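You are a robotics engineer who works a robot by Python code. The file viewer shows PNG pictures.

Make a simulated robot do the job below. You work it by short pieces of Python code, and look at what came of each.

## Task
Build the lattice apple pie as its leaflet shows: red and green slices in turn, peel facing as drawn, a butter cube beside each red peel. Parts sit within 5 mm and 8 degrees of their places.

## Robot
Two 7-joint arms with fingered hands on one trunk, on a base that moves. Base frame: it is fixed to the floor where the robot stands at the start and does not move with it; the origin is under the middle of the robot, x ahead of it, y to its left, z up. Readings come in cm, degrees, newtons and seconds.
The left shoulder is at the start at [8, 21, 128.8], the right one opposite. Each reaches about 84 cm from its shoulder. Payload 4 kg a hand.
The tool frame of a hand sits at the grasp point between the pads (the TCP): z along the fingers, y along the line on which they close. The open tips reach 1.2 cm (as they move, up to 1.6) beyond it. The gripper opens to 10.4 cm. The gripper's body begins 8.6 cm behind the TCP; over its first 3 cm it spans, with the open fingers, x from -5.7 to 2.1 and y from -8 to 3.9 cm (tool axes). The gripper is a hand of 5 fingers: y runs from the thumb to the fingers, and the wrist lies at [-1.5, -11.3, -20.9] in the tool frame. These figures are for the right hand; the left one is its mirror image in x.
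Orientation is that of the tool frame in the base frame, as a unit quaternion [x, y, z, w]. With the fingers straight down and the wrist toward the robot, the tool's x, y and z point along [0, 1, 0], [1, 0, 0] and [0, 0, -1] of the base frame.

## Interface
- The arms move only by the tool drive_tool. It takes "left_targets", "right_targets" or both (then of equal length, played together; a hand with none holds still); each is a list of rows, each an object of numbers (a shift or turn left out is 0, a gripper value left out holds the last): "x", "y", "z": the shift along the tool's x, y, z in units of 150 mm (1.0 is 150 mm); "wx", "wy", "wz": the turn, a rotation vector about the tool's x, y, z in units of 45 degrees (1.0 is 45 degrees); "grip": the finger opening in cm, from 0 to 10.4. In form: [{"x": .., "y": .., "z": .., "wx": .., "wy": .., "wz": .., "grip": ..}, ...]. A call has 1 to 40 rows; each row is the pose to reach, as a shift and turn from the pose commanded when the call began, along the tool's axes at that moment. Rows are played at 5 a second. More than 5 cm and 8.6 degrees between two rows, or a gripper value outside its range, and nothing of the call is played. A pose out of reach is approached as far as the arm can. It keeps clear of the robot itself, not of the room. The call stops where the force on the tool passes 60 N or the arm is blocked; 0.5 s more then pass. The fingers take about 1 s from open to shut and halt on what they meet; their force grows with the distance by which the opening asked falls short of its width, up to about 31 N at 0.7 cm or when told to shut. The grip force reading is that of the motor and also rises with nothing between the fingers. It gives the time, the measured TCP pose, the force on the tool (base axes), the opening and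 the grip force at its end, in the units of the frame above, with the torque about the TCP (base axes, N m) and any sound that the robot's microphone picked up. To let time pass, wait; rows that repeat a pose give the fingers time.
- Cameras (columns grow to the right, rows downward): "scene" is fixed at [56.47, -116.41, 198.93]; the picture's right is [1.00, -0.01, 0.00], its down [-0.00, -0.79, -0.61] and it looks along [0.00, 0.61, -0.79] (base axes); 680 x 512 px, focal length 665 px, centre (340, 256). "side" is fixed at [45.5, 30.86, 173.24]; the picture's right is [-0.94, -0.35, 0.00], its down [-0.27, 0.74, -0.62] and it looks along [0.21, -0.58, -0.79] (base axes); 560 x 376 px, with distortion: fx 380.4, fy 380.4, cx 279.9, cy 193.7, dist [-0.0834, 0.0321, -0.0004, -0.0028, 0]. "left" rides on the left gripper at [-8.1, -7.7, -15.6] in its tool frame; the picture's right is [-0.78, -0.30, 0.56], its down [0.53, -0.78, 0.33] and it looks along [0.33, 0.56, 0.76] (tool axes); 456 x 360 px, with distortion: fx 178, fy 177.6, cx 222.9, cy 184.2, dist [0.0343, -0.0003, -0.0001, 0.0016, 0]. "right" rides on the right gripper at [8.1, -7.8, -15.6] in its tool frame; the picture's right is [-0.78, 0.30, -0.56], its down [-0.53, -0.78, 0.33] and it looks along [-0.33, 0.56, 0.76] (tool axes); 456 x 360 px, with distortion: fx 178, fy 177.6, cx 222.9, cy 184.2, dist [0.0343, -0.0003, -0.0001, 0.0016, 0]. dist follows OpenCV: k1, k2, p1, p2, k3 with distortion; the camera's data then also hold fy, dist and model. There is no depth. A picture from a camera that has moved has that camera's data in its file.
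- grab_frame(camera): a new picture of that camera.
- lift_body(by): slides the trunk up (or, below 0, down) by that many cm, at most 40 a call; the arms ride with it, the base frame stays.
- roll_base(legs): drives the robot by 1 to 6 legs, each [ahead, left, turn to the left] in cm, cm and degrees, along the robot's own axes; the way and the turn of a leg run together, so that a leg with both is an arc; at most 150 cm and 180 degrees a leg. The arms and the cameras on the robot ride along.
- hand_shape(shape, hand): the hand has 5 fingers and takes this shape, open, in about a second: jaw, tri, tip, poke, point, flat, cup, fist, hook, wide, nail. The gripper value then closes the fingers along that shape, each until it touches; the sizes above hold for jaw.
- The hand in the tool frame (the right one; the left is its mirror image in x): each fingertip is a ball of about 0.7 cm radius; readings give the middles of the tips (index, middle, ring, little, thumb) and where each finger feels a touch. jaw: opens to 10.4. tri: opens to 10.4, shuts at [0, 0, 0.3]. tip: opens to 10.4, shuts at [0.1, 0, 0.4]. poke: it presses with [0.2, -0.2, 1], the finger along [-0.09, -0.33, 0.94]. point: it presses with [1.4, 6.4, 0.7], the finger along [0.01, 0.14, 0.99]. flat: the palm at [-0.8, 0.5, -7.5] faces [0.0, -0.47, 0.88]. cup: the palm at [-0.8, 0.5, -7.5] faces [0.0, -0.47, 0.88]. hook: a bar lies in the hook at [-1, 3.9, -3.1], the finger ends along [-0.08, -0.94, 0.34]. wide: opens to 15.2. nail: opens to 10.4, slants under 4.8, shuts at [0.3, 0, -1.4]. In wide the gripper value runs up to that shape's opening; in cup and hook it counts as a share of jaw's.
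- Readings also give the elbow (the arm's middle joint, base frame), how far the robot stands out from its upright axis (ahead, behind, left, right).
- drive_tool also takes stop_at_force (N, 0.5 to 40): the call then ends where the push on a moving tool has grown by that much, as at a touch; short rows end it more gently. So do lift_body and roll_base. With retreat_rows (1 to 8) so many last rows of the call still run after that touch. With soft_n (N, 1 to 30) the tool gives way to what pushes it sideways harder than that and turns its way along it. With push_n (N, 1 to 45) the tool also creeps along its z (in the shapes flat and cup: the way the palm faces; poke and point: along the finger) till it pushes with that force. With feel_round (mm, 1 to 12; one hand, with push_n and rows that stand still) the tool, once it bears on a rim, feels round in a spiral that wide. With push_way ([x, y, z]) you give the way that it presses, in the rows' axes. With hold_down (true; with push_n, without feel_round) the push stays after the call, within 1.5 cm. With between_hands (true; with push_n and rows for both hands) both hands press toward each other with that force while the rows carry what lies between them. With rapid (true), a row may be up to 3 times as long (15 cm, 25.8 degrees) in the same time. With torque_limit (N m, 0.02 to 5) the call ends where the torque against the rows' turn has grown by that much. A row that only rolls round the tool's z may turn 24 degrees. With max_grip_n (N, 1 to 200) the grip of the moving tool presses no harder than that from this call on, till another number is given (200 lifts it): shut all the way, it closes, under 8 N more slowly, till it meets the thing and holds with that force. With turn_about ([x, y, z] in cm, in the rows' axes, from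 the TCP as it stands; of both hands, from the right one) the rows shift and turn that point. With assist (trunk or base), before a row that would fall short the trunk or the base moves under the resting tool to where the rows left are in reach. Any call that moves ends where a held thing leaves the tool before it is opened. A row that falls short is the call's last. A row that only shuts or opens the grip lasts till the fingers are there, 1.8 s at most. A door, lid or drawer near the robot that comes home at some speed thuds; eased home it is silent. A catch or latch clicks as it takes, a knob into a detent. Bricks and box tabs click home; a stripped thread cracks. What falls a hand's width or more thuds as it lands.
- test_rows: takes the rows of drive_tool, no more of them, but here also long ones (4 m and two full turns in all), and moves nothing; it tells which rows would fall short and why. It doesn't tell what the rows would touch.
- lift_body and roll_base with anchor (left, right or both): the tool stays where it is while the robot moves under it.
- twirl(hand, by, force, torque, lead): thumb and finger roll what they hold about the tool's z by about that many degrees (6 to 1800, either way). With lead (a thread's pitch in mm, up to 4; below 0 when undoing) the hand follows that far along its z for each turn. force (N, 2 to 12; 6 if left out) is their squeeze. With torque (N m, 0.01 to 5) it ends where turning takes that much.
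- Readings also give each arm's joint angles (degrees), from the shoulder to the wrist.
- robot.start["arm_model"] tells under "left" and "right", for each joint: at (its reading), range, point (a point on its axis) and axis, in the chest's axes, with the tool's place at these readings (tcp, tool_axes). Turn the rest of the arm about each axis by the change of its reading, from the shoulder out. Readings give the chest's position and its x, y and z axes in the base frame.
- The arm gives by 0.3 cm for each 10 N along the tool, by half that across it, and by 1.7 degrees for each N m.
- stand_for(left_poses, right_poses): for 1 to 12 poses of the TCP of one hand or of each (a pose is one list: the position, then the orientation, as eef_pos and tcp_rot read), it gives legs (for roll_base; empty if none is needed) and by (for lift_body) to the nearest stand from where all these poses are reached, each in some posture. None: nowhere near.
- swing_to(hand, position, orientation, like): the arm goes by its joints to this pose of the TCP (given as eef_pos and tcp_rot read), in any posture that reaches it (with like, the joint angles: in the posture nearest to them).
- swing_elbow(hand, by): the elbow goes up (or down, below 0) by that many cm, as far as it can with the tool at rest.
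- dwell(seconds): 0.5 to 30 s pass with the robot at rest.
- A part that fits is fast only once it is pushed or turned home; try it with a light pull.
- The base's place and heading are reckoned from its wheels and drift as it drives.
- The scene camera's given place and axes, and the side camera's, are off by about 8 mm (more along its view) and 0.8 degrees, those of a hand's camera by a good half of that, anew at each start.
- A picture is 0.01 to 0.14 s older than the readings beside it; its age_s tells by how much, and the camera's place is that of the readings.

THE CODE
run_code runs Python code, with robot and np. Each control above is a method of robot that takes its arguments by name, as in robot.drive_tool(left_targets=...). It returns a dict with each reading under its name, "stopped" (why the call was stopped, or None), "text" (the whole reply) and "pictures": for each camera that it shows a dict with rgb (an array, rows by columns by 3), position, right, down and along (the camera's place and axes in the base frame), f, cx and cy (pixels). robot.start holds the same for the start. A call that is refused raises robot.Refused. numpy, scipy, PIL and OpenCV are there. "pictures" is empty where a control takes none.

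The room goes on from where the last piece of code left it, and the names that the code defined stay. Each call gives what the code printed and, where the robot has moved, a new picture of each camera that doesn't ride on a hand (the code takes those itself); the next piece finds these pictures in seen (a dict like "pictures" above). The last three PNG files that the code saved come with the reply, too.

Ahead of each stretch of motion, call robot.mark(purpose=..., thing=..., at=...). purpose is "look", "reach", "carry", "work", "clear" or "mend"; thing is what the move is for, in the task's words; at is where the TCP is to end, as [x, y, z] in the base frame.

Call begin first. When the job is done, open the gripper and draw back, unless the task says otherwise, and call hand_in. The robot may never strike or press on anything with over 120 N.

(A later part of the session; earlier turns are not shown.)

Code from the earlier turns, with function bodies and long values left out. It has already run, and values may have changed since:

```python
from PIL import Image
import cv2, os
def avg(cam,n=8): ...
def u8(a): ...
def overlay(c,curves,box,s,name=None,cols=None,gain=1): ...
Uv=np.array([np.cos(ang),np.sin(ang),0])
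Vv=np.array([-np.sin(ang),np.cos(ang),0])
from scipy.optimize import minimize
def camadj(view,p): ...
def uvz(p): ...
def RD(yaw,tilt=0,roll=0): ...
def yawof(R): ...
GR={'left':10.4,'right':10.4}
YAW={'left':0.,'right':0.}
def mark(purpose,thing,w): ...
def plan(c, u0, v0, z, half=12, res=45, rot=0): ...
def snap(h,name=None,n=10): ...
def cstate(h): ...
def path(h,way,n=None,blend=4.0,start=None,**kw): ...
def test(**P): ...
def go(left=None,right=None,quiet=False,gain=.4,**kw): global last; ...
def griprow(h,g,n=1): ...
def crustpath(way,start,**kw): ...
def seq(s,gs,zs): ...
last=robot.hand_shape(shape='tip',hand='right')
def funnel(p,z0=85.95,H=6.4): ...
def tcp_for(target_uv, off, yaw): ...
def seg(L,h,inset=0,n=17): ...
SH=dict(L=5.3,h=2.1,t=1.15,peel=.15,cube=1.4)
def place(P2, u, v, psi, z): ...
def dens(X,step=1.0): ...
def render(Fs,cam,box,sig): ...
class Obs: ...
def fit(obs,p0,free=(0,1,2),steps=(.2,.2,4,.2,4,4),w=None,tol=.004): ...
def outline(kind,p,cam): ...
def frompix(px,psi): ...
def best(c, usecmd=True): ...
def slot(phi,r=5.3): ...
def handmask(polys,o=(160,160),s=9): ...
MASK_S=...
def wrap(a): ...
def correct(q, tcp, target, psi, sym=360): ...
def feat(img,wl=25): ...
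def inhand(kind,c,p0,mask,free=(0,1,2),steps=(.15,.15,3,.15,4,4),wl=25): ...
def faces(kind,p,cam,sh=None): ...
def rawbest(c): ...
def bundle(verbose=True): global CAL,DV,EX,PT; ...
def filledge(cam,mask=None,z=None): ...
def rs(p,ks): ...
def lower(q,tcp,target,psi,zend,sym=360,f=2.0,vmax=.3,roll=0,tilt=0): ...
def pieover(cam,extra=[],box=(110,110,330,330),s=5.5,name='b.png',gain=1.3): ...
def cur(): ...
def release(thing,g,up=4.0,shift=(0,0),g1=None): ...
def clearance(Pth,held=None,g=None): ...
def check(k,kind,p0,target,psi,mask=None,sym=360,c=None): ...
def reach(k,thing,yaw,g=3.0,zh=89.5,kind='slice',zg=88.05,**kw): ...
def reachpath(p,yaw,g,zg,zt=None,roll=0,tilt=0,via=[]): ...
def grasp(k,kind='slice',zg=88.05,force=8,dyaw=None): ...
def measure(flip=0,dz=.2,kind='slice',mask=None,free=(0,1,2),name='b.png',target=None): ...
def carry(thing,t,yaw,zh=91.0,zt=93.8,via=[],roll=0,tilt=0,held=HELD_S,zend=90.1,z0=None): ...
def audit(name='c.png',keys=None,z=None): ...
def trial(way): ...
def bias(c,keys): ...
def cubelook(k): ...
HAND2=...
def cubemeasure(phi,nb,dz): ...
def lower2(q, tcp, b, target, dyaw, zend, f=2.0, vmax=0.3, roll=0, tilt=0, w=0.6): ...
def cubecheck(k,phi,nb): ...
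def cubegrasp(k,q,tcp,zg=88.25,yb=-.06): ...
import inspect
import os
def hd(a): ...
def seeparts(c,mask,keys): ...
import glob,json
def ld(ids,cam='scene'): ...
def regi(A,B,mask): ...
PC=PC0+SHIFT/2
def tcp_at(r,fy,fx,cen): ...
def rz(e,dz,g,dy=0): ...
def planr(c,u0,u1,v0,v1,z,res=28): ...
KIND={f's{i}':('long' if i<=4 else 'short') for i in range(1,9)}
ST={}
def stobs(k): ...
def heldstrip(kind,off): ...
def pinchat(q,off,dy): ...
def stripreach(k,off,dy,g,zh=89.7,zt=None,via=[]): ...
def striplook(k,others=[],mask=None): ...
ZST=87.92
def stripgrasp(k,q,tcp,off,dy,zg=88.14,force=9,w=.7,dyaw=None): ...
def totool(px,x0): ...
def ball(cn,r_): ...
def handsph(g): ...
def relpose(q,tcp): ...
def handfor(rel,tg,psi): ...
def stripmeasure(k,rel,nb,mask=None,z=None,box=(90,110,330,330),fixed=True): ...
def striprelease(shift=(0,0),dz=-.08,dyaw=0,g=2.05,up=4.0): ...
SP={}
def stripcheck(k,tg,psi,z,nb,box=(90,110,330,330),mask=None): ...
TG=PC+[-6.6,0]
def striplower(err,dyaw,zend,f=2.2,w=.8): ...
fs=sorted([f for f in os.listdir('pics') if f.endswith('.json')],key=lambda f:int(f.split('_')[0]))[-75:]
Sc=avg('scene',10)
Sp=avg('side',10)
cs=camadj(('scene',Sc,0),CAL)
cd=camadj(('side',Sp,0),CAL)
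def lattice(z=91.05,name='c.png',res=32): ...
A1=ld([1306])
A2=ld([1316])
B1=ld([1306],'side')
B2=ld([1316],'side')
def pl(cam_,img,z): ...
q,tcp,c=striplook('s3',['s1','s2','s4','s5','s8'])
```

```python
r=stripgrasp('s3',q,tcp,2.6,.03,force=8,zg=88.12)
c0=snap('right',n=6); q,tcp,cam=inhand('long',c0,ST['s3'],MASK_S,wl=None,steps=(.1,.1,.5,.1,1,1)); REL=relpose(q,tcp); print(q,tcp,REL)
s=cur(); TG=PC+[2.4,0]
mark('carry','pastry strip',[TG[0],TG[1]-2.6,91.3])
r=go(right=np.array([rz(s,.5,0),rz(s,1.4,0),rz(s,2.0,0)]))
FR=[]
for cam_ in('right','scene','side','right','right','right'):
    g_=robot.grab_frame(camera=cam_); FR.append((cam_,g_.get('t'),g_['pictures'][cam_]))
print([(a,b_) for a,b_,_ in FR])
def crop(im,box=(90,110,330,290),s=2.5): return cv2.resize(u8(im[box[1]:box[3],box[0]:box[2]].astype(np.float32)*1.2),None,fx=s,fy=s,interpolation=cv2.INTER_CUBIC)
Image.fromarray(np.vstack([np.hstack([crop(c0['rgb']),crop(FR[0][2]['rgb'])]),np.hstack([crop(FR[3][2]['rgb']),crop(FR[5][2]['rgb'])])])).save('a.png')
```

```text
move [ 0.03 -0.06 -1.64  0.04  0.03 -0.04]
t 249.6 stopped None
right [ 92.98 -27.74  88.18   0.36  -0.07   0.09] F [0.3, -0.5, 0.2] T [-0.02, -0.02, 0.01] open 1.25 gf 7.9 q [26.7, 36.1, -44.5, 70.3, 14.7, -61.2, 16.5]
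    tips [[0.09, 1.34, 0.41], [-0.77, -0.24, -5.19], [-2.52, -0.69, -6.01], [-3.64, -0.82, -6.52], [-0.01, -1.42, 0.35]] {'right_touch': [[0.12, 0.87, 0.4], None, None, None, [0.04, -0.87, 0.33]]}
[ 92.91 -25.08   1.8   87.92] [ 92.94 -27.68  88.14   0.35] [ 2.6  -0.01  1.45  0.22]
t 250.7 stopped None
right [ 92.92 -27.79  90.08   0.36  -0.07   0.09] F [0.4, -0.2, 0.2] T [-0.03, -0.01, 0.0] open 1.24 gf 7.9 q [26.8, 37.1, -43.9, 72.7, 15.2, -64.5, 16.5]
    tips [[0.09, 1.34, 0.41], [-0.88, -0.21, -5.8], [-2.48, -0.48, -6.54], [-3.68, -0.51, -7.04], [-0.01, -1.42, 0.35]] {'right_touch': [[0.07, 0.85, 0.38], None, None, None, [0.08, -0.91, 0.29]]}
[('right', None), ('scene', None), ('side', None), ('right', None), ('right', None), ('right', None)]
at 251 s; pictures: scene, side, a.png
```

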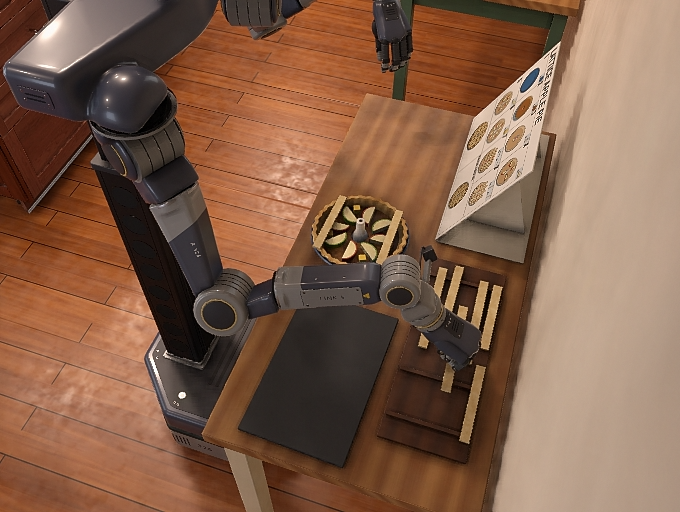

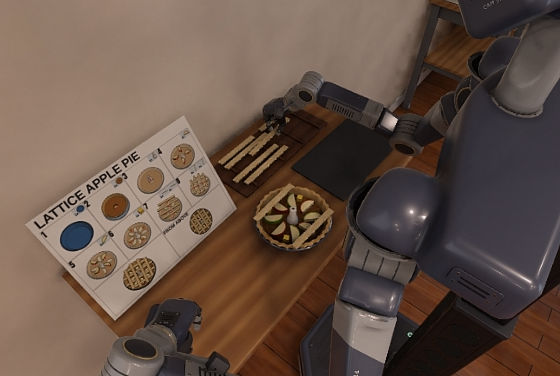

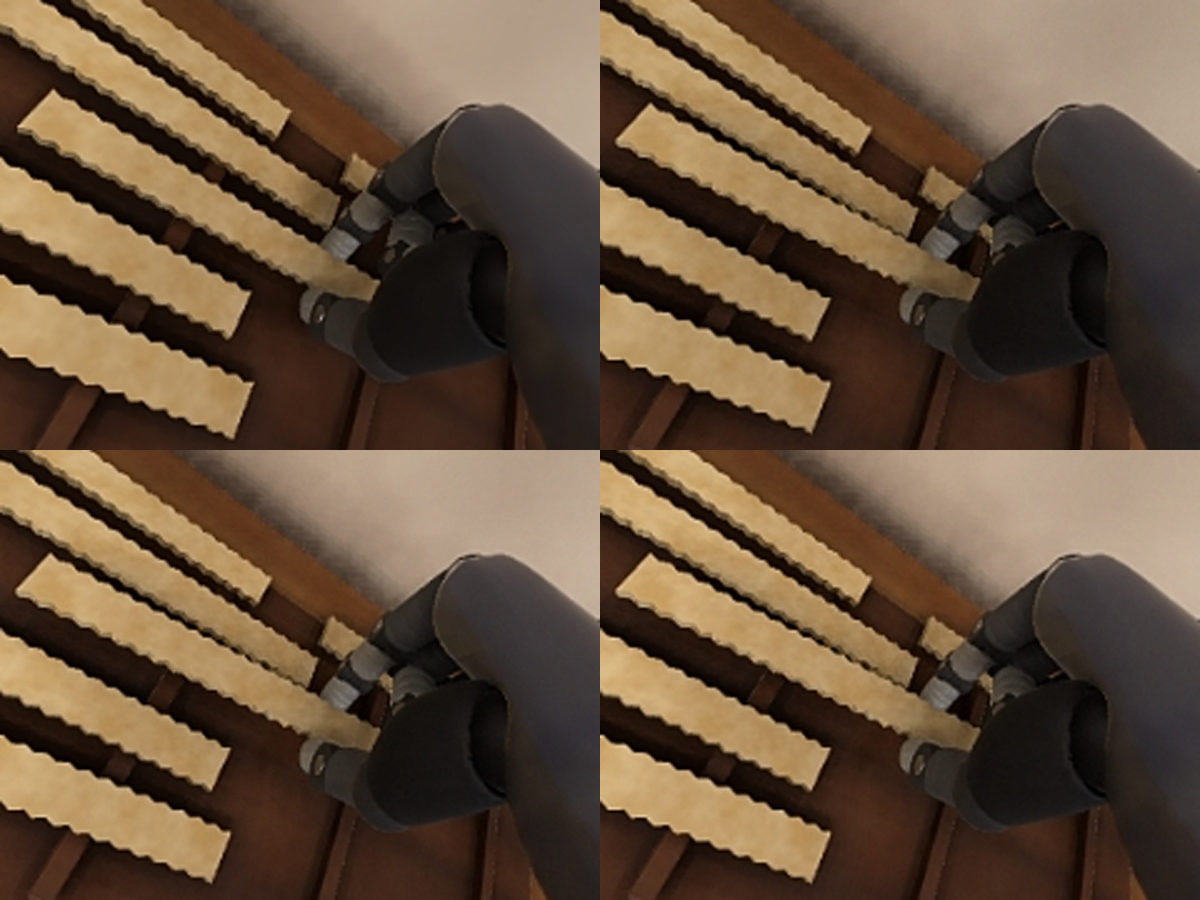

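```python
def strip3d(k,rel,c=None,fixed=True,pitch0=0,mask=None,yawfree=True):
    # strip pose with the pinch point tied to the tool: unknowns along, across, yaw, sag
    c=c or snap('right',n=6); p,R,cam=best(c); tcp=np.r_[uvz(p),yawof(R)]; kind=KIND[k]
    def pose_(x):
        yaw=tcp[3]+x[2]; a=np.radians(x[3]); cen=tcp[:2]+x[0]*np.cos(a)*hd(yaw+90)+x[1]*hd(yaw)
        return np.r_[cen,yaw,tcp[2]-rel[3]-x[0]*np.sin(a),SG*x[3],0]
    x=np.r_[rel[:3],pitch0]
    for it in range(2):
        ob=[Obs(kind,pose_(x),cam,'right',pad=2,mask=MASK_S if mask is None else mask)]
        free=[0,1,2,3] if yawfree is True else yawfree; st=np.array([.1,.08,.7,1.5])[free]
        def f(y): z=x.copy(); z[free]+=y*st; return sum(o.cost(pose_(z)) for o in ob)
        s_=minimize(f,np.zeros(len(free)),method='Nelder-Mead',options=dict(initial_simplex=np.vstack([np.zeros(len(free)),np.eye(len(free))]),xatol=.03,fatol=1e9,maxfev=250)); x[free]+=s_.x*st
    return x,pose_(x),tcp,cam,c
# sign of the sag parameter
Xa=faces('long',[0,0,0,0,5,0],cs)[-1][1]; SG=1 if Xa[np.argmax(Xa@Vv)][2]<0 else -1; print(SG)
x_,P_,tcp,cam,c=strip3d('s3',REL,pitch0=2); print('free',x_)
x2,P2_,tcp,cam,c=strip3d('s3',REL,c=c,pitch0=2,yawfree=[3]); print('sag only',x2)
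x3,P3_,tcp,cam,c=strip3d('s3',REL,c=c,pitch0=2,yawfree=[2,3]); print('sag+yaw',x3)
Sc=avg('scene',8); Sp=avg('side',8); cs=camadj(('scene',Sc,0),CAL); cd=camadj(('side',Sp,0),CAL)
overlay(cam,[outline('long',P2_,cam)],(80,120,260,250),6,'a.png',gain=1.2)
lev=P2_.copy(); lev[4]=0; lev[3]=tcp[2]-REL[3]
overlay(cs,[outline('long',P2_,cs),outline('long',lev,cs)],(425,295,485,405),9,'b.png',gain=1.2)
```

```text
-1
free [2.58 0.06 2.05 3.59]
sag only [ 2.6  -0.01  1.45  4.11]
sag+yaw [ 2.6  -0.01  1.4   4.11]
at 251 s; pictures: a.png, b.png
```

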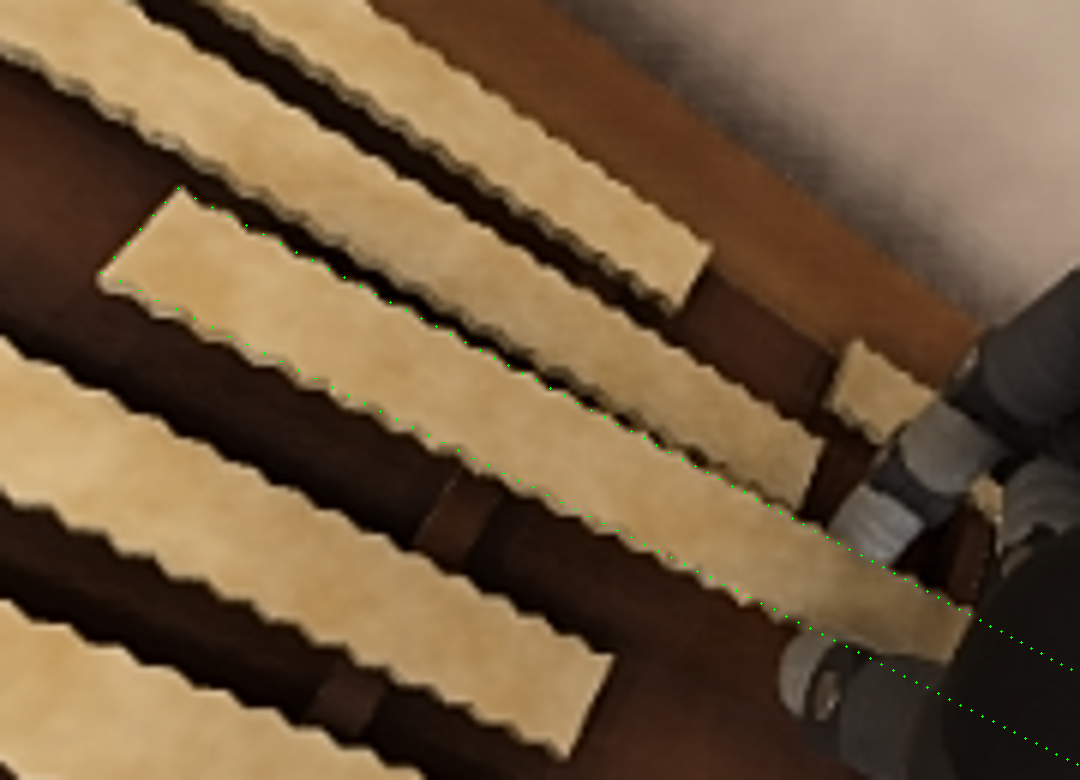

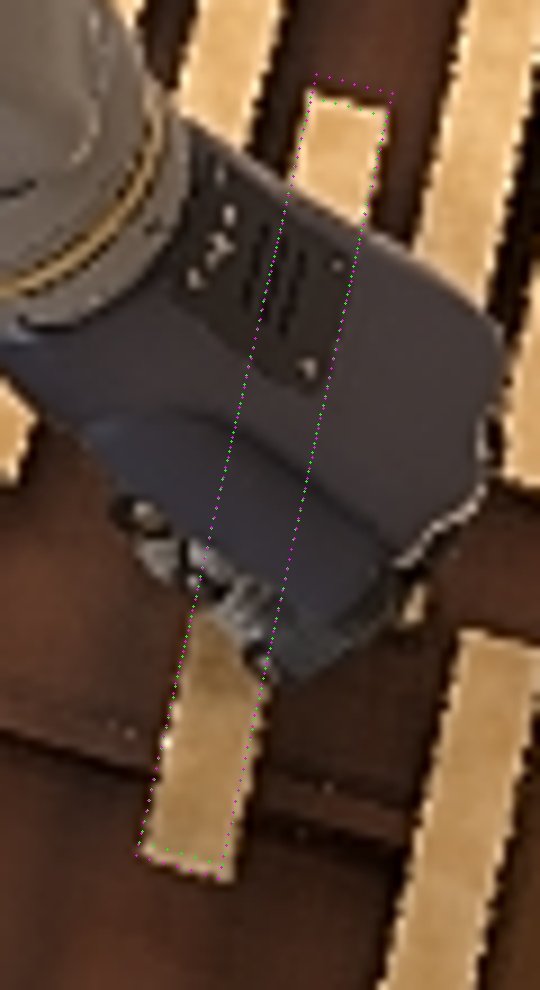

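```python
RS=1 if RD(0,0,10)[2,0]>0 else -1; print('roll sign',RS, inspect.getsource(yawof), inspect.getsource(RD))
PADZ=.35
def strip3d(k,x0,h,c=None,mask=None,free=[0,1,2,3]):
    # x: along, across, yaw in hand, sag from level;  h: top of the strip over the pinch point
    c=c or snap('right',n=6); p,R,cam=best(c); pp=uvz(p+R@[0,0,PADZ]); yw=yawof(R); yw+=360*np.round((YAW['right']-yw)/360); kind=KIND[k]
    def pose_(x):
        yaw=yw+x[2]; a=np.radians(x[3]); cen=pp[:2]+x[0]*np.cos(a)*hd(yaw+90)+x[1]*hd(yaw)
        return np.r_[cen,yaw,pp[2]+h-x[0]*np.sin(a),SG*x[3],0]
    x=np.array(x0,float); st=np.array([.1,.08,.7,1.5])[free]
    for it in range(3):
        ob=[Obs(kind,pose_(x),cam,'right',pad=3 if it==0 else 2,mask=MASK_S if mask is None else mask)]
        def f(y): z=x.copy(); z[free]+=y*st; return sum(o.cost(pose_(z)) for o in ob)
        s_=minimize(f,np.zeros(len(free)),method='Nelder-Mead',options=dict(initial_simplex=np.vstack([np.zeros(len(free)),np.eye(len(free))]),xatol=.03,fatol=1e9,maxfev=200)); x[free]+=s_.x*st
    return x,pose_(x),np.r_[pp,yw],cam,c
def tcpfor(tg,psi,x,roll):
    yaw=psi-x[2]; pp=np.array(tg)-x[0]*hd(psi+90)-x[1]*hd(psi); return pp-PADZ*np.sin(np.radians(roll))*hd(yaw+90),yaw
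XR=np.array([2.6,0,1.5,4.]); HS=PADZ-REL[3]
t,yaw=tcpfor(TG+[.12,0],0,XR,14); s=cur()
way=[[s[0],s[1],93.6,s[3],0,RS*6,0],[*t,94.0,yaw,0,RS*13,0],[*t,92.6,yaw,0,RS*14,0]]
Pth=path('right',way,blend=[3.2,2.0]); print(Pth.round(1)); print('hand clearance',clearance(Pth,g=1.5))
lv=Pth.copy(); lv[:,5]=0; print('strip clearance',clearance(lv,heldstrip('long',2.6),g=1.5))
tr=test(right=Pth); assert 'every row' in tr['text']
mark('carry','pastry strip',[*t,91.3]); r=go(right=Pth)
def showstrip(k,P_,cam,box=(60,90,330,330)):
    global cs,cd
    Sc=avg('scene',5); Sp=avg('side',5); cs=camadj(('scene',Sc,0),CAL); cd=camadj(('side',Sp,0),CAL); kind=KIND[k]
    overlay(cam,[outline(kind,P_,cam)]+[outline(SP[j][0],SP[j][1],cam) for j in SP if j!=k],box,4.5,'b.png',gain=1.2)
    overlay(cs,[outline(kind,P_,cs)],(300,180,420,290),6,'l.png',gain=1.2); overlay(cd,[outline(kind,P_,cd)],(242,170,342,262),7.2,'r.png',gain=1.5)
    a_,b_=np.array(Image.open('l.png'))[...,:3],np.array(Image.open('r.png'))[...,:3]; h_=min(len(a_),len(b_)); os.remove('l.png'); os.remove('r.png'); Image.fromarray(np.hstack([a_[:h_],b_[:h_]])).save('c.png')
x_,P_,pp,cam,c=strip3d('s3',[2.6,0,1.5,1.],HS,free=[3]); print('sag only',x_)
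x2,P2_,pp,cam,c=strip3d('s3',x_,HS,c=c); print('free',x2,P2_,pp)
showstrip('s3',P2_,cam)
```

```text
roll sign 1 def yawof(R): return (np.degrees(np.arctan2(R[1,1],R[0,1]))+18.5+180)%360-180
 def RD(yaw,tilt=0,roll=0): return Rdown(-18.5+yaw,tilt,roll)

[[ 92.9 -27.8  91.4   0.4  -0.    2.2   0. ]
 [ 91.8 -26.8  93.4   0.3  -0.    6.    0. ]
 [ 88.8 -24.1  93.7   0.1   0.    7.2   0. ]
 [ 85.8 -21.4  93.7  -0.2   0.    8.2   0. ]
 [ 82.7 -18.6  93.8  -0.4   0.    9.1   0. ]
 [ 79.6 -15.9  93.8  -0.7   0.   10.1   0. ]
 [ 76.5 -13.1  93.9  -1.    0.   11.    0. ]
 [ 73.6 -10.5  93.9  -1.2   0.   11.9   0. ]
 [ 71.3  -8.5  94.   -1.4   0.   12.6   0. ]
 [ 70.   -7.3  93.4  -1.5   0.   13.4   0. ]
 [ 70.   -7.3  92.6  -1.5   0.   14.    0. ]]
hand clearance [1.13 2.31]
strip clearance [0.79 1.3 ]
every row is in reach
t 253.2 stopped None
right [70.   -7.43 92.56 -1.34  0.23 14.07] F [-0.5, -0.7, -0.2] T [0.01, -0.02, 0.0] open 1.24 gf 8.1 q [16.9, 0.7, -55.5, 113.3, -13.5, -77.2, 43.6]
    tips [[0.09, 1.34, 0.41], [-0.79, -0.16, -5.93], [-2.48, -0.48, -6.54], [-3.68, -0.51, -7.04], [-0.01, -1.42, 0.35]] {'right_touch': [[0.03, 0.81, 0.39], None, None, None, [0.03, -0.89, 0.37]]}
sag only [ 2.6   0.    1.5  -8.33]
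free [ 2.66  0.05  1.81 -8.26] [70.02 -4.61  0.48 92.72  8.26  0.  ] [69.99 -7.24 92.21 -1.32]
at 253 s; pictures: scene, side, b.png, c.png
```

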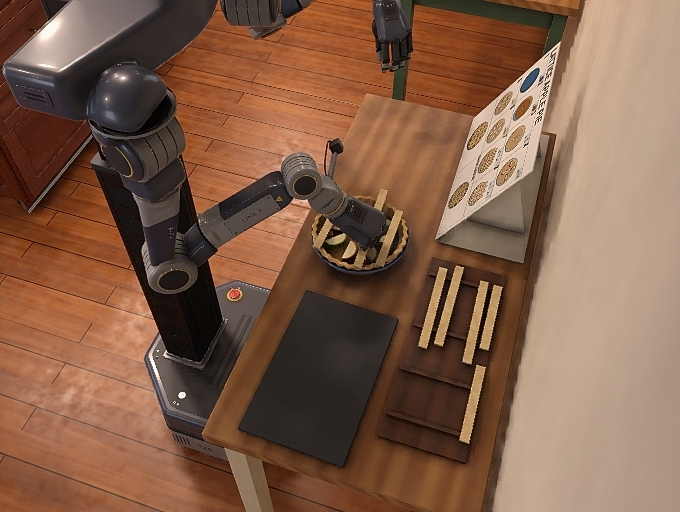

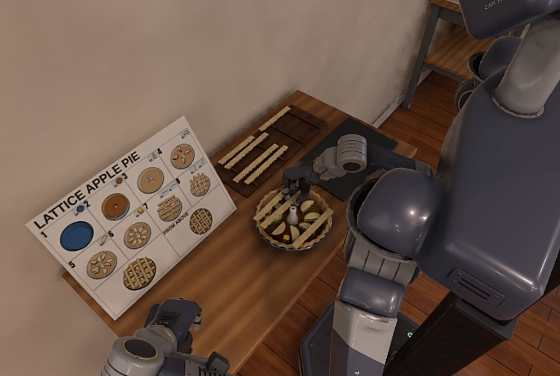

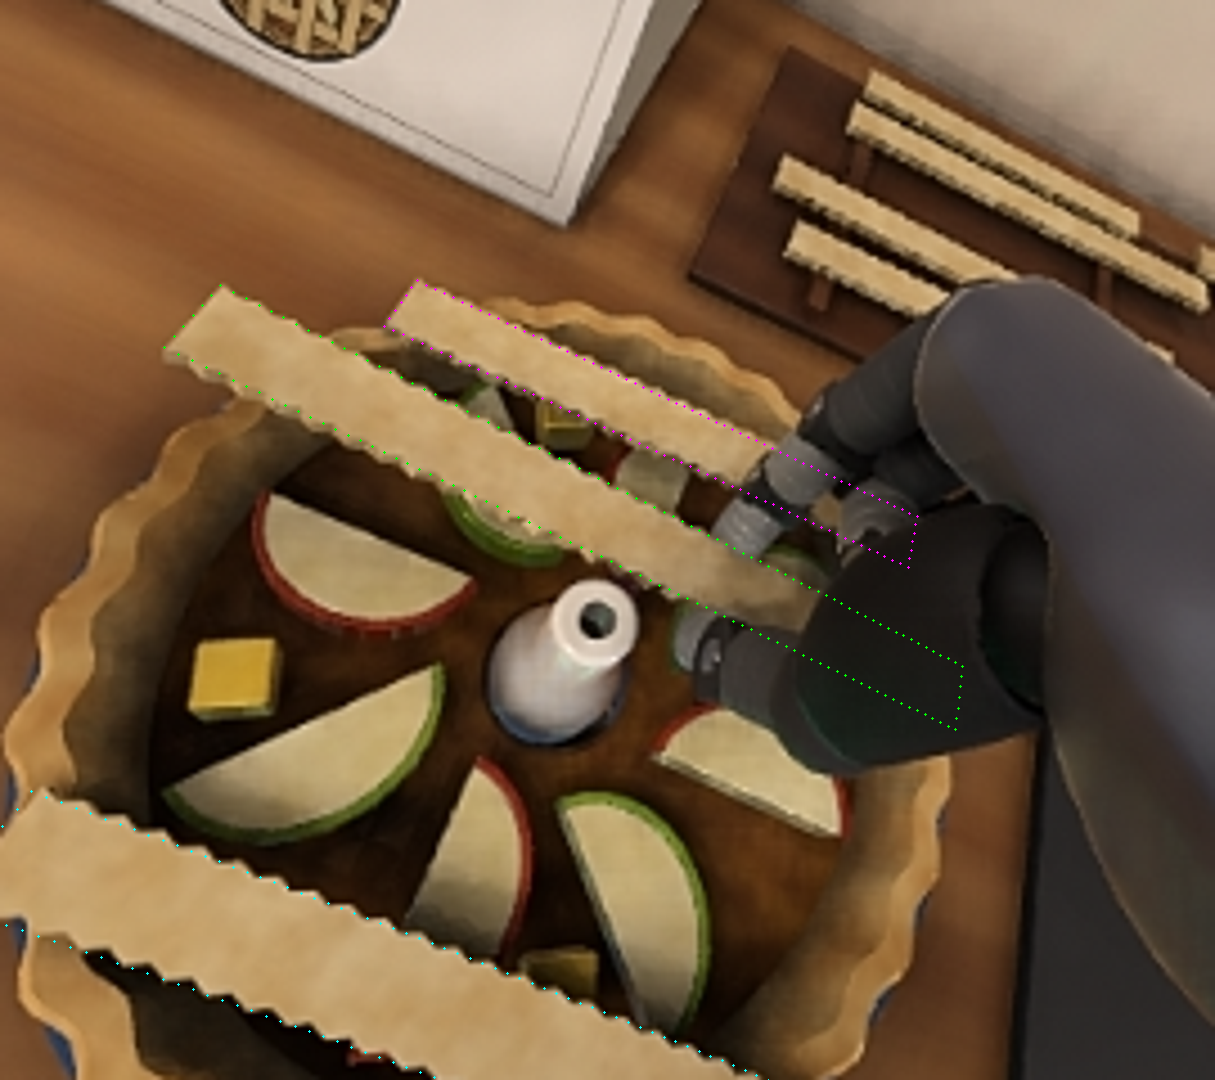

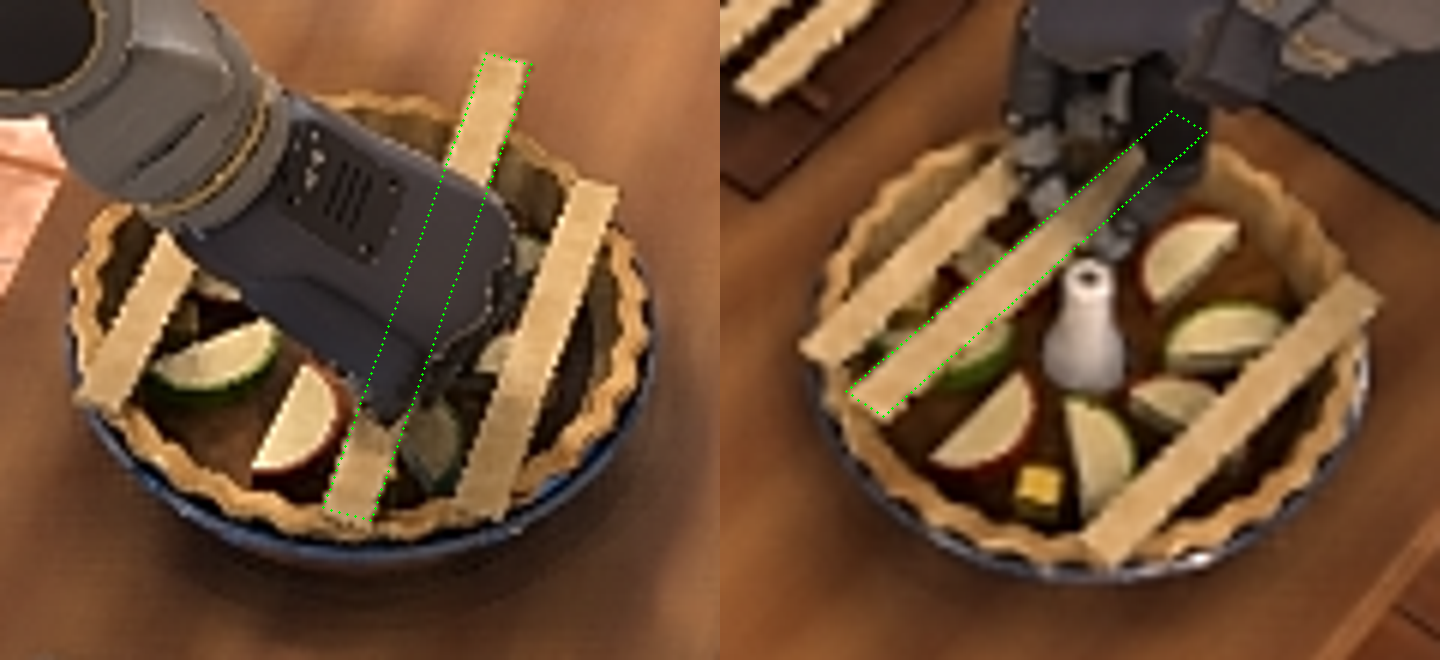

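```python
b=bias(c,['R2','G1','R1'])
def striplower3(x,pp,b,tg,psi,roll,zend,f=2.2,w=.7):
    s=cur(); sp=s[:2]+PADZ*np.sin(np.radians(s[5]))*hd(s[3]+90); lag=w*(pp[:2]-b-sp); t,yaw=tcpfor(tg,psi,x,roll); t=t-lag; yaw-=.5*(pp[3]-s[3])
    n=max(3,int(np.ceil((s[2]-zend)/.28))); zs=np.linspace(s[2],zend,n+1)[1:]; k=np.minimum(1,np.arange(1,n+1)/max(1,n-2)); print('move',(t-s[:2]).round(2),round(yaw-s[3],1))
    Pth=np.array([[*(s[:2]+(t-s[:2])*a),z,s[3]+(yaw-s[3])*a,0,s[5]+(roll-s[5])*a,0] for a,z in zip(k,zs)]); Pth=np.vstack([Pth,Pth[-1:]])
    return go(right=Pth,stop_at_force=f)
XR=.5*(x_+x2); r=striplower3(XR,pp,b,TG,0,6.3,91.17)
def contactmeasure(k,x,ztop,tg,psi,nb):
    c=snap('right',n=8); p,R,cam=best(c); pp=uvz(p+R@[0,0,PADZ]); x=np.array(x,float); x[3]=0
    x1,P_,pp,cam,c=strip3d(k,x,ztop-pp[2],c=c,free=[0,1,2]); b=bias(c,nb) if nb else np.zeros(2); err=P_[:2]-b-tg
    print('in hand',x1,'pinch',pp,'error',err.round(2),round(P_[2]-psi,2)); showstrip(k,P_,cam); return err,P_[2]-psi,c
err,ea_,c=contactmeasure('s3',XR,91.05,TG,0,['R2','G1','R1'])
```

```text
bias mm [[0.2, 0.2], [0.5, -0.2], [-0.2, 0.1]]
move [-0.09  0.04] -0.3
t 254.8 stopped None
right [69.92 -7.18 91.2  -1.41  0.07  6.49] F [-0.1, -0.5, 0.9] T [-0.02, -0.02, 0.04] open 1.29 gf 8.0 q [12.4, 5.7, -58.6, 109.2, -18.4, -82.6, 48.5]
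    tips [[0.09, 1.34, 0.41], [-0.79, -0.16, -5.93], [-2.54, -0.44, -6.6], [-3.72, -0.62, -7.16], [-0.01, -1.42, 0.35]] {'right_touch': [[0.06, 0.86, 0.39], None, None, None, [-0.07, -0.98, 0.28]]}
bias mm [[-0.1, 1.4], [0.1, 0.8], [-1.2, 1.2]]
in hand [2.64 0.02 0.6  0.  ] pinch [69.93 -7.11 90.86 -1.43] error [0.09 0.05] -0.83
at 255 s; pictures: scene, side, b.png, c.png
```

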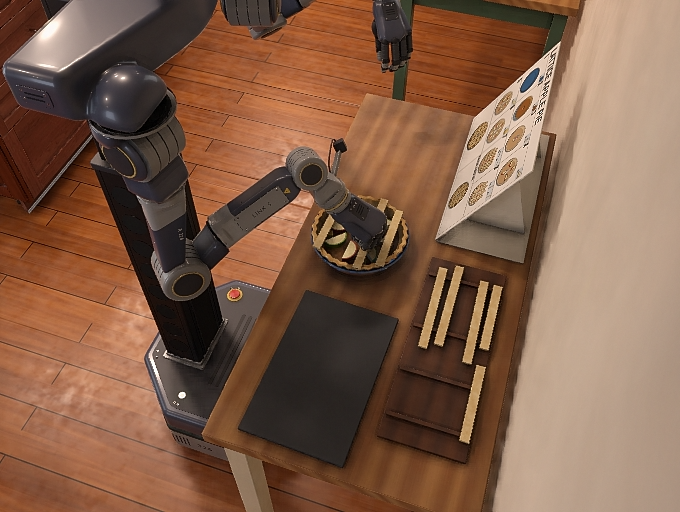

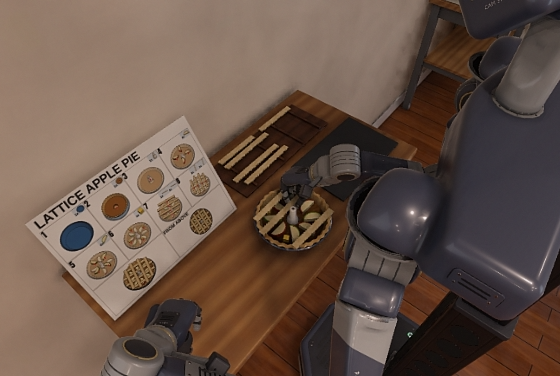

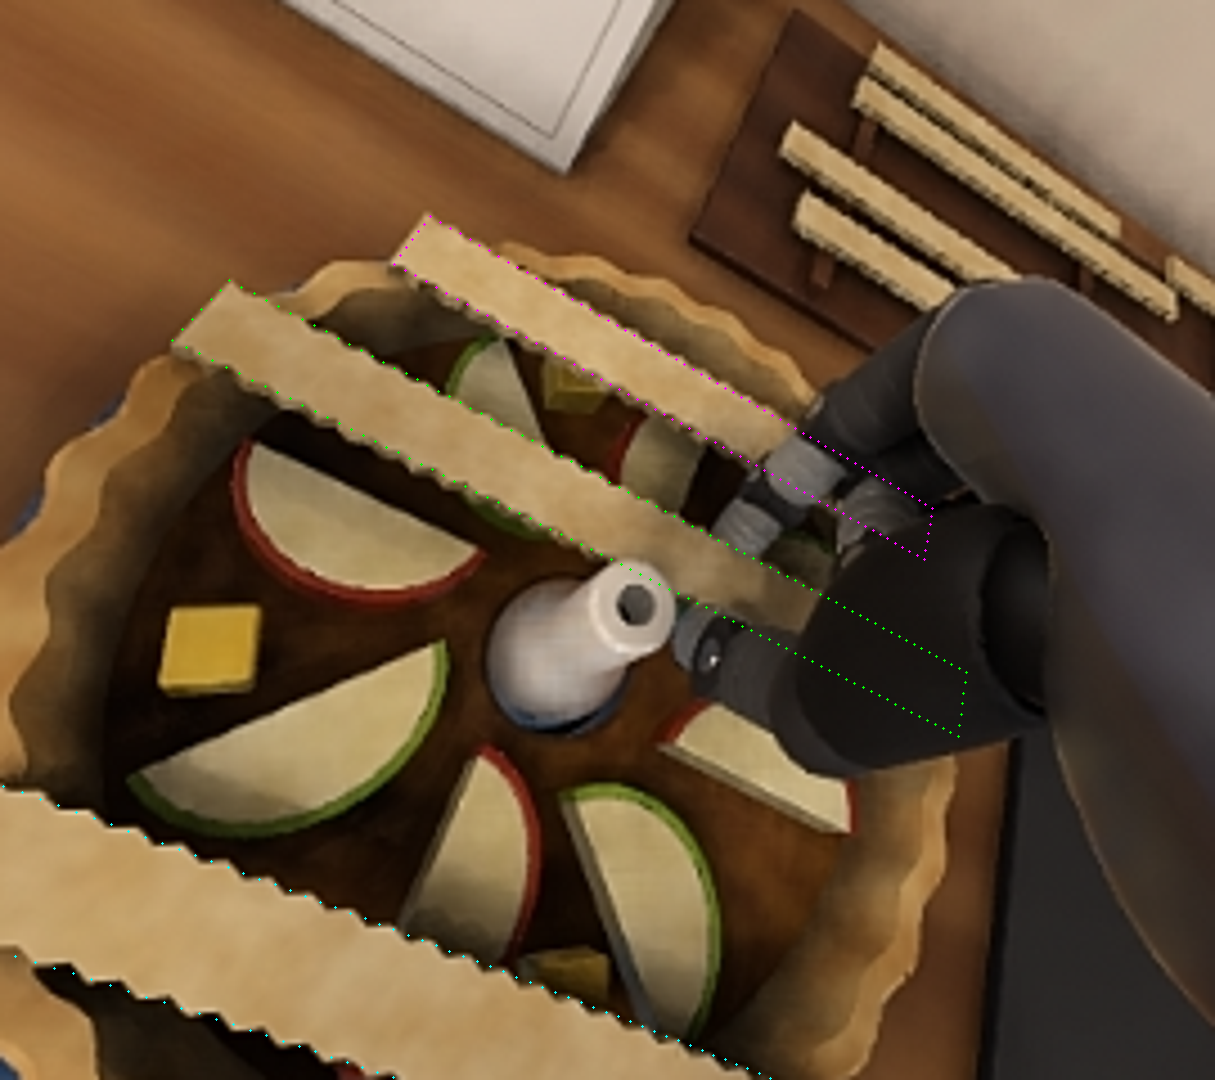

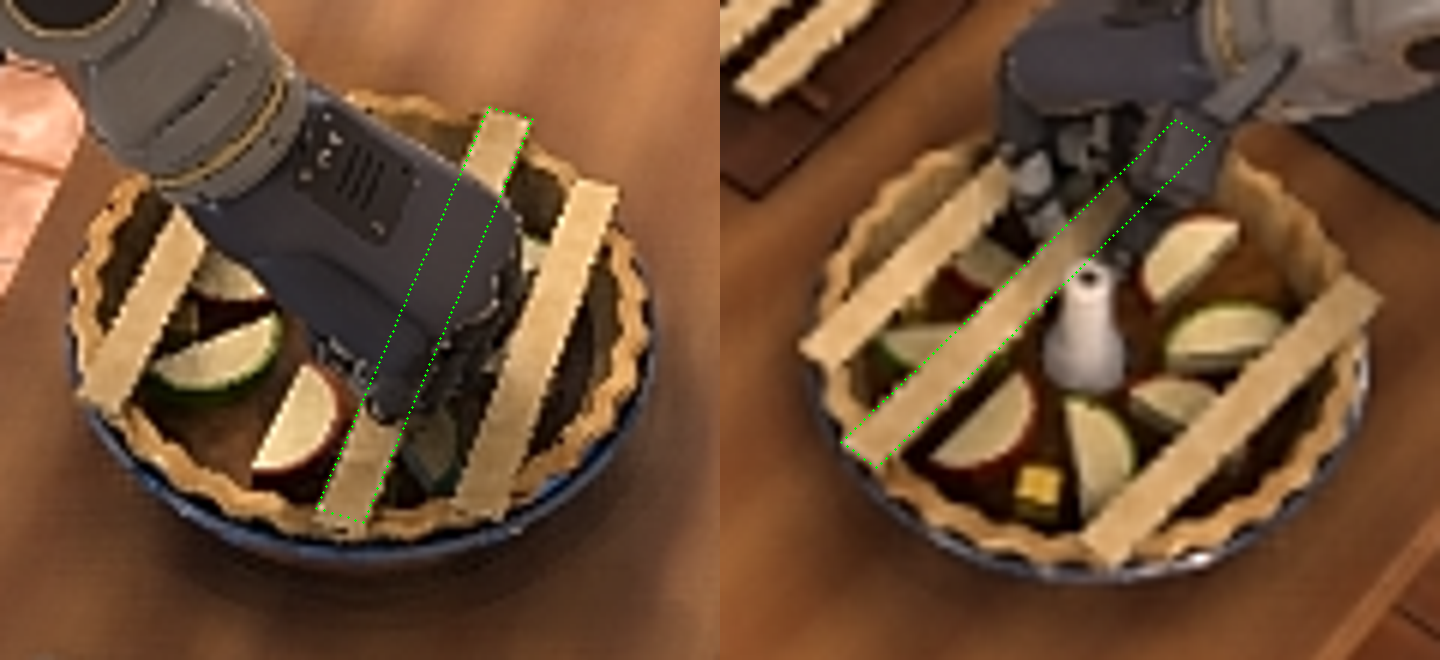

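```python
def striprelease(shift=(0,0),dz=-.04,dyaw=0,g=2.25,up=4.0):
    s=cur(); e=s.copy(); e[:2]+=shift; e[2]+=dz; e[3]+=dyaw
    mark('clear','pastry strip',[e[0],e[1],e[2]+up])
    return go(right=np.array([rz(e,0,0),rz(e,0,g),rz(e,.2,g),rz(e,.8,g),rz(e,1.9,g),rz(e,up*.75+.3,g),rz(e,up,g)]))
r=striprelease(shift=(-.05,-.04),dyaw=.3)
c=stripcheck('s3',TG,0,91.05,['R2','G1','R1'],box=(70,100,320,330))
```

```text
t 257.3 stopped None
right [69.82 -7.16 95.09 -1.4   0.13  6.4 ] F [0.0, 0.4, 0.0] T [-0.01, -0.02, -0.02] open 2.11 gf 0.1 q [11.3, 13.5, -61.0, 113.4, -13.6, -92.2, 51.6]
    tips [[0.01, 1.82, 0.4], [-0.89, -0.41, -4.68], [-2.51, -0.75, -5.51], [-3.65, -0.77, -6.18], [-0.05, -1.86, 0.33]] {}
bias mm [[0.4, 0.9], [0.5, 0.5], [-0.6, 0.4]]
s3 error mm [0.3 0.6] deg -0.8
at 257 s; pictures: scene, side, b.png
```

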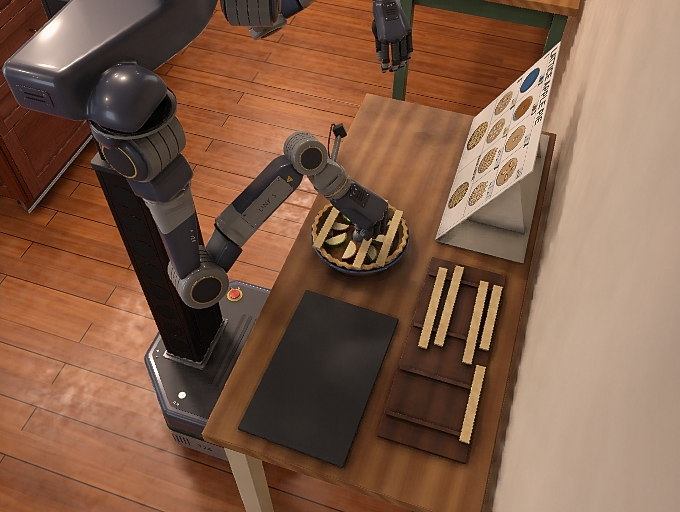

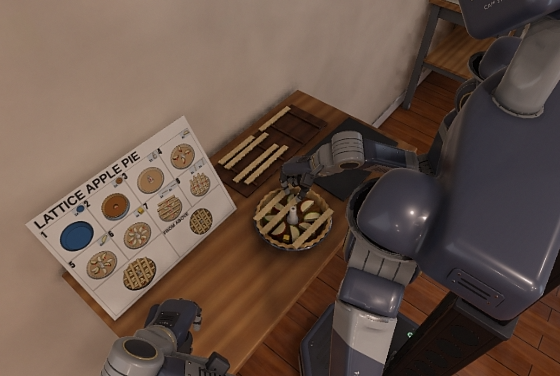

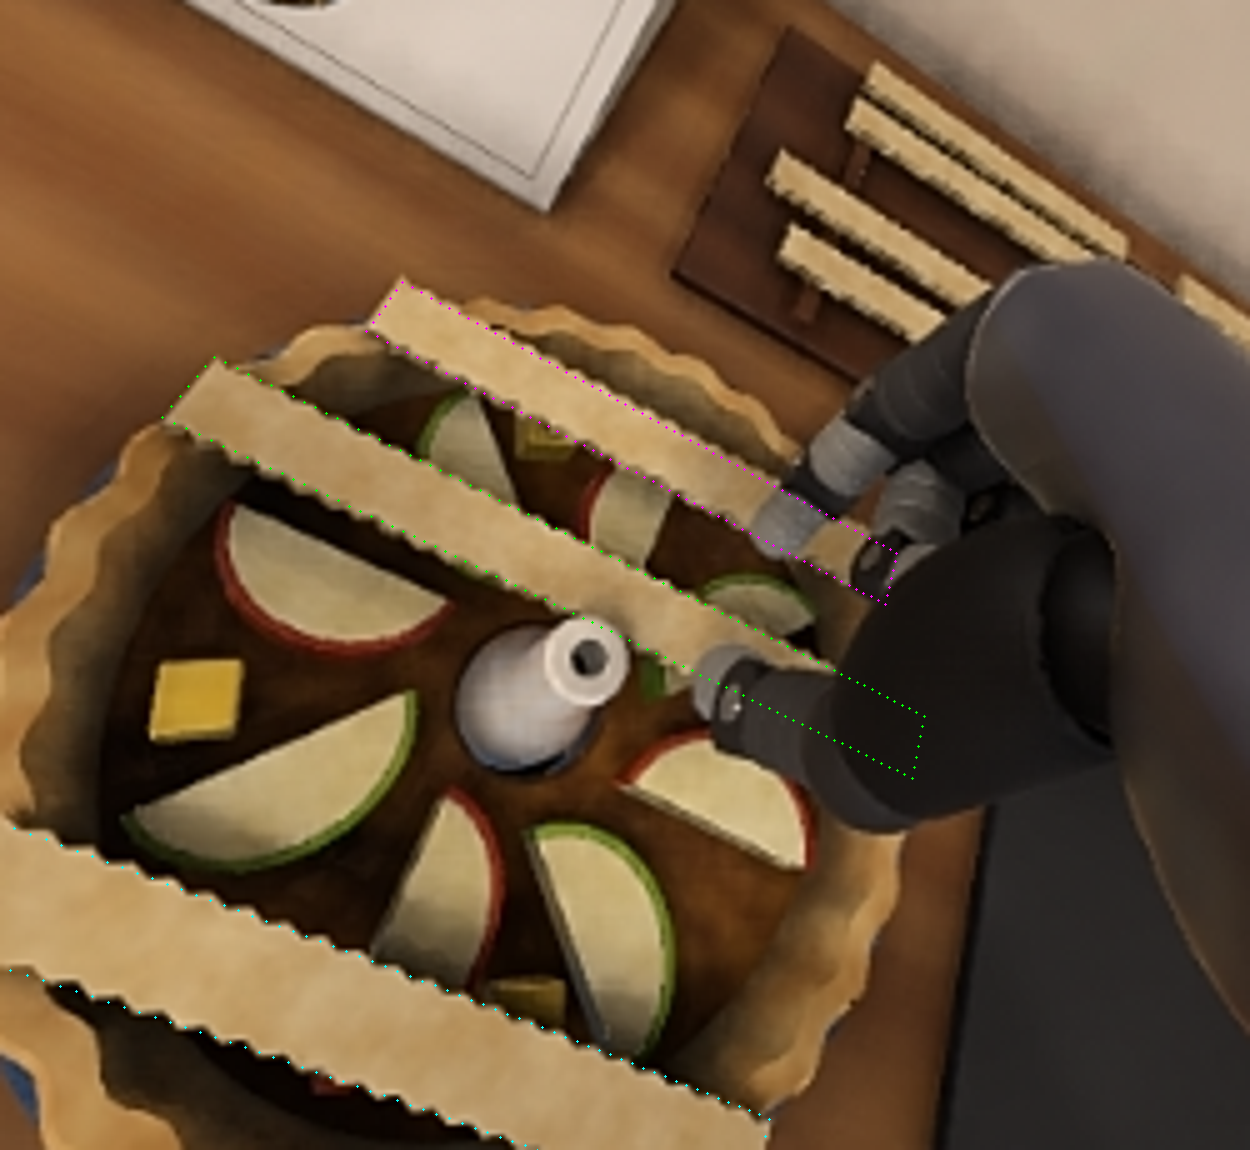

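```python
ST['s1'][:3]=[86.69,-16.35,1.52]; ST['s2'][:3]=[89.65,-14.85,.5]; ST['s4'][:3]=[95.53,-17.06,2.08]; ST['s5'][:3]=[98.17,-15.1,.5]
stripreach('s1',2.7,.2,1.95,zh=89.5)
q,tcp,c=striplook('s1',['s2','s4','s5','s8'],mask=HAND2&MASK_S)
q2=inhand('long',c,ST['s2'],HAND2&MASK_S,wl=None,steps=(.1,.1,.5,.1,1,1))[0]; print(q2)
```

```text
rows 9 clearance [2.13 2.77]
t 259.5 stopped None
right [ 86.5  -19.29  89.29   1.51   0.16  -0.02] F [-0.5, 0.4, -0.6] T [0.03, 0.0, 0.01] open 1.91 gf 0.0 q [23.1, 28.2, -50.1, 85.6, 4.9, -70.7, 28.3]
    tips [[-0.04, 1.73, 0.35], [-0.89, -0.41, -4.68], [-2.51, -0.75, -5.51], [-3.65, -0.77, -6.18], [0.05, -1.75, 0.32]] {}
seen [array([ 86.65, -16.38,   1.47,  87.92]), array([ 86.66, -16.37,   1.59,  87.92])] known [ 86.69 -16.35   1.52  87.92] tcp [ 86.5  -19.22  89.35   1.48]
[ 89.59 -14.91   0.5   87.92]
at 260 s; pictures: scene, side, a.png
```

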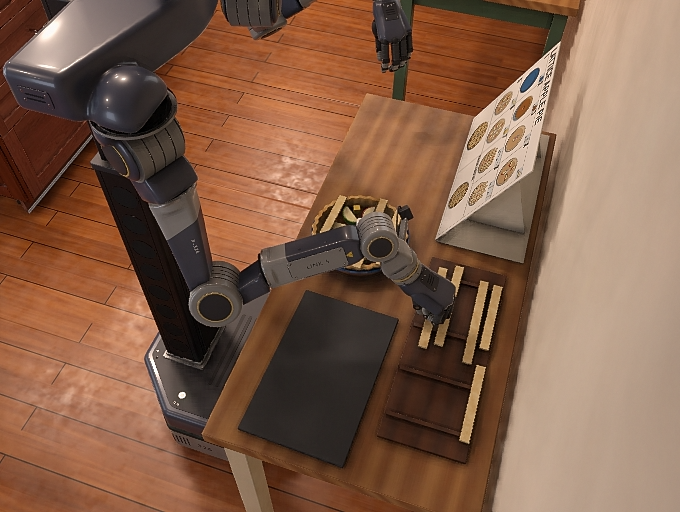

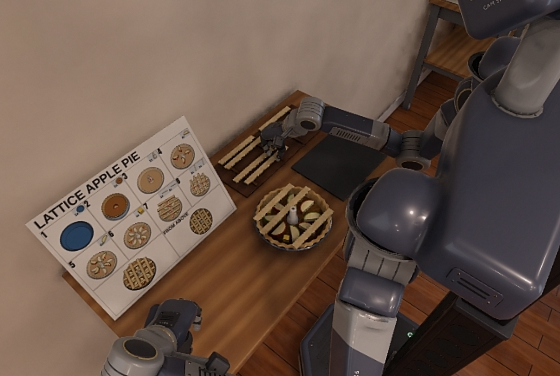

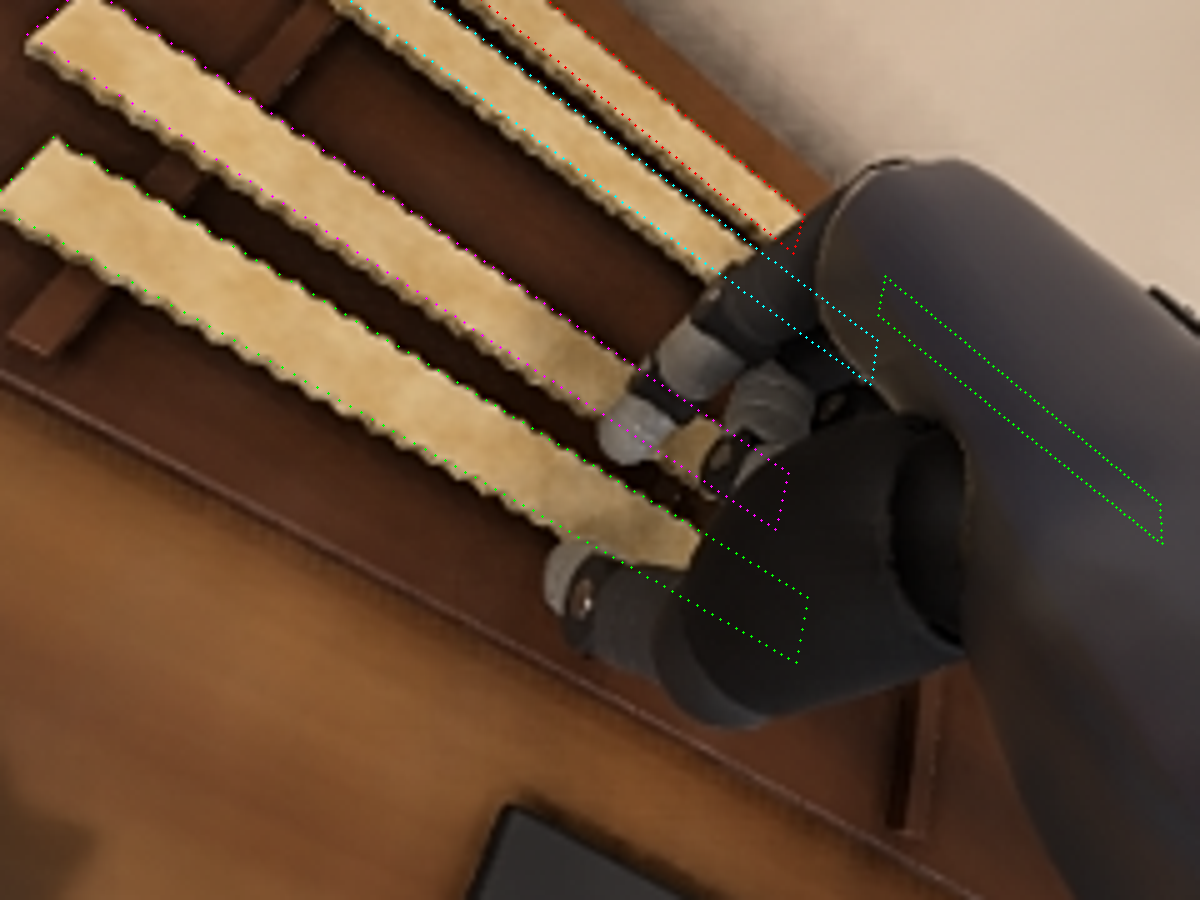

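```python
def slantgrasp(k,q,tcp,off,steps,force=8,dyaw=-2.0):
    s=cur(); yi=last['right_fingertips'][0][1]; ref=.7*tcp[:3]+.3*s[:3]; lag=s[:3]-ref; g=GR['right']; Pth=[]
    for i,(dy,h) in enumerate(steps):
        t=q[:2]-off*hd(q[2]+90)+(SH['w']/2+dy-yi)*hd(q[2]); a=max(0,(i-1)/(len(steps)-2))
        Pth.append([*(np.r_[t,ZST+h+.38]+lag),s[3]+(q[2]-tcp[3])+dyaw*a,0,0,g])
    Pth.append(Pth[-1]); Pth.append(Pth[-1][:6]+[0]); Pth=np.array(Pth); print(Pth.round(2))
    return go(right=Pth,max_grip_n=force)
r=slantgrasp('s1',q,tcp,2.7,[(.62,.6),(.55,.32),(.33,.06),(.12,-.16)])
c0=snap('right',n=6); q0=q+[-.6,0,-3,0]; q,tcp,cam=inhand('long',c0,q0,MASK_S,wl=None,steps=(.2,.1,1.5,.1,1,1)); q,tcp,cam=inhand('long',c0,q,MASK_S,wl=None,steps=(.1,.1,.5,.1,1,1)); REL=relpose(q,tcp); print(q,tcp,REL)
q2=inhand('long',c0,ST['s2'],MASK_S,wl=None,steps=(.1,.1,.5,.1,1,1))[0]; print('s2',q2)
overlay(cam,[outline('long',q,cam),outline('long',ST['s2'],cam)],(70,100,310,280),5,'a.png',gain=1.3)
```

```text
[[ 86.48 -19.03  88.95   1.57   0.     0.     1.95]
 [ 86.41 -19.03  88.67   1.57   0.     0.     1.95]
 [ 86.19 -19.04  88.41   0.57   0.     0.     1.95]
 [ 85.98 -19.04  88.19  -0.43   0.     0.     1.95]
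 [ 85.98 -19.04  88.19  -0.43   0.     0.     1.95]
 [ 85.98 -19.04  88.19  -0.43   0.     0.     0.  ]]
t 261.7 stopped None
right [ 85.93 -19.06  88.34  -0.3   -0.09  -0.07] F [1.2, -0.8, 0.8] T [0.02, 0.0, -0.03] open 1.38 gf 8.7 q [22.9, 26.1, -50.4, 85.6, 2.0, -69.6, 30.6]
    tips [[0.09, 1.16, 0.41], [-0.82, -0.42, -5.26], [-2.45, -0.76, -6.0], [-3.63, -0.79, -6.57], [-0.08, -1.58, 0.34]] {'right_touch': [[0.12, 0.77, 0.38], None, None, None, [-0.05, -1.01, 0.41]]}
[ 85.94 -16.28   0.51  87.92] [ 85.96 -19.01  88.39  -0.28] [ 2.74 -0.04  0.79  0.47]
s2 [ 89.68 -14.82   0.65  87.92]
at 262 s; pictures: scene, side, a.png
```

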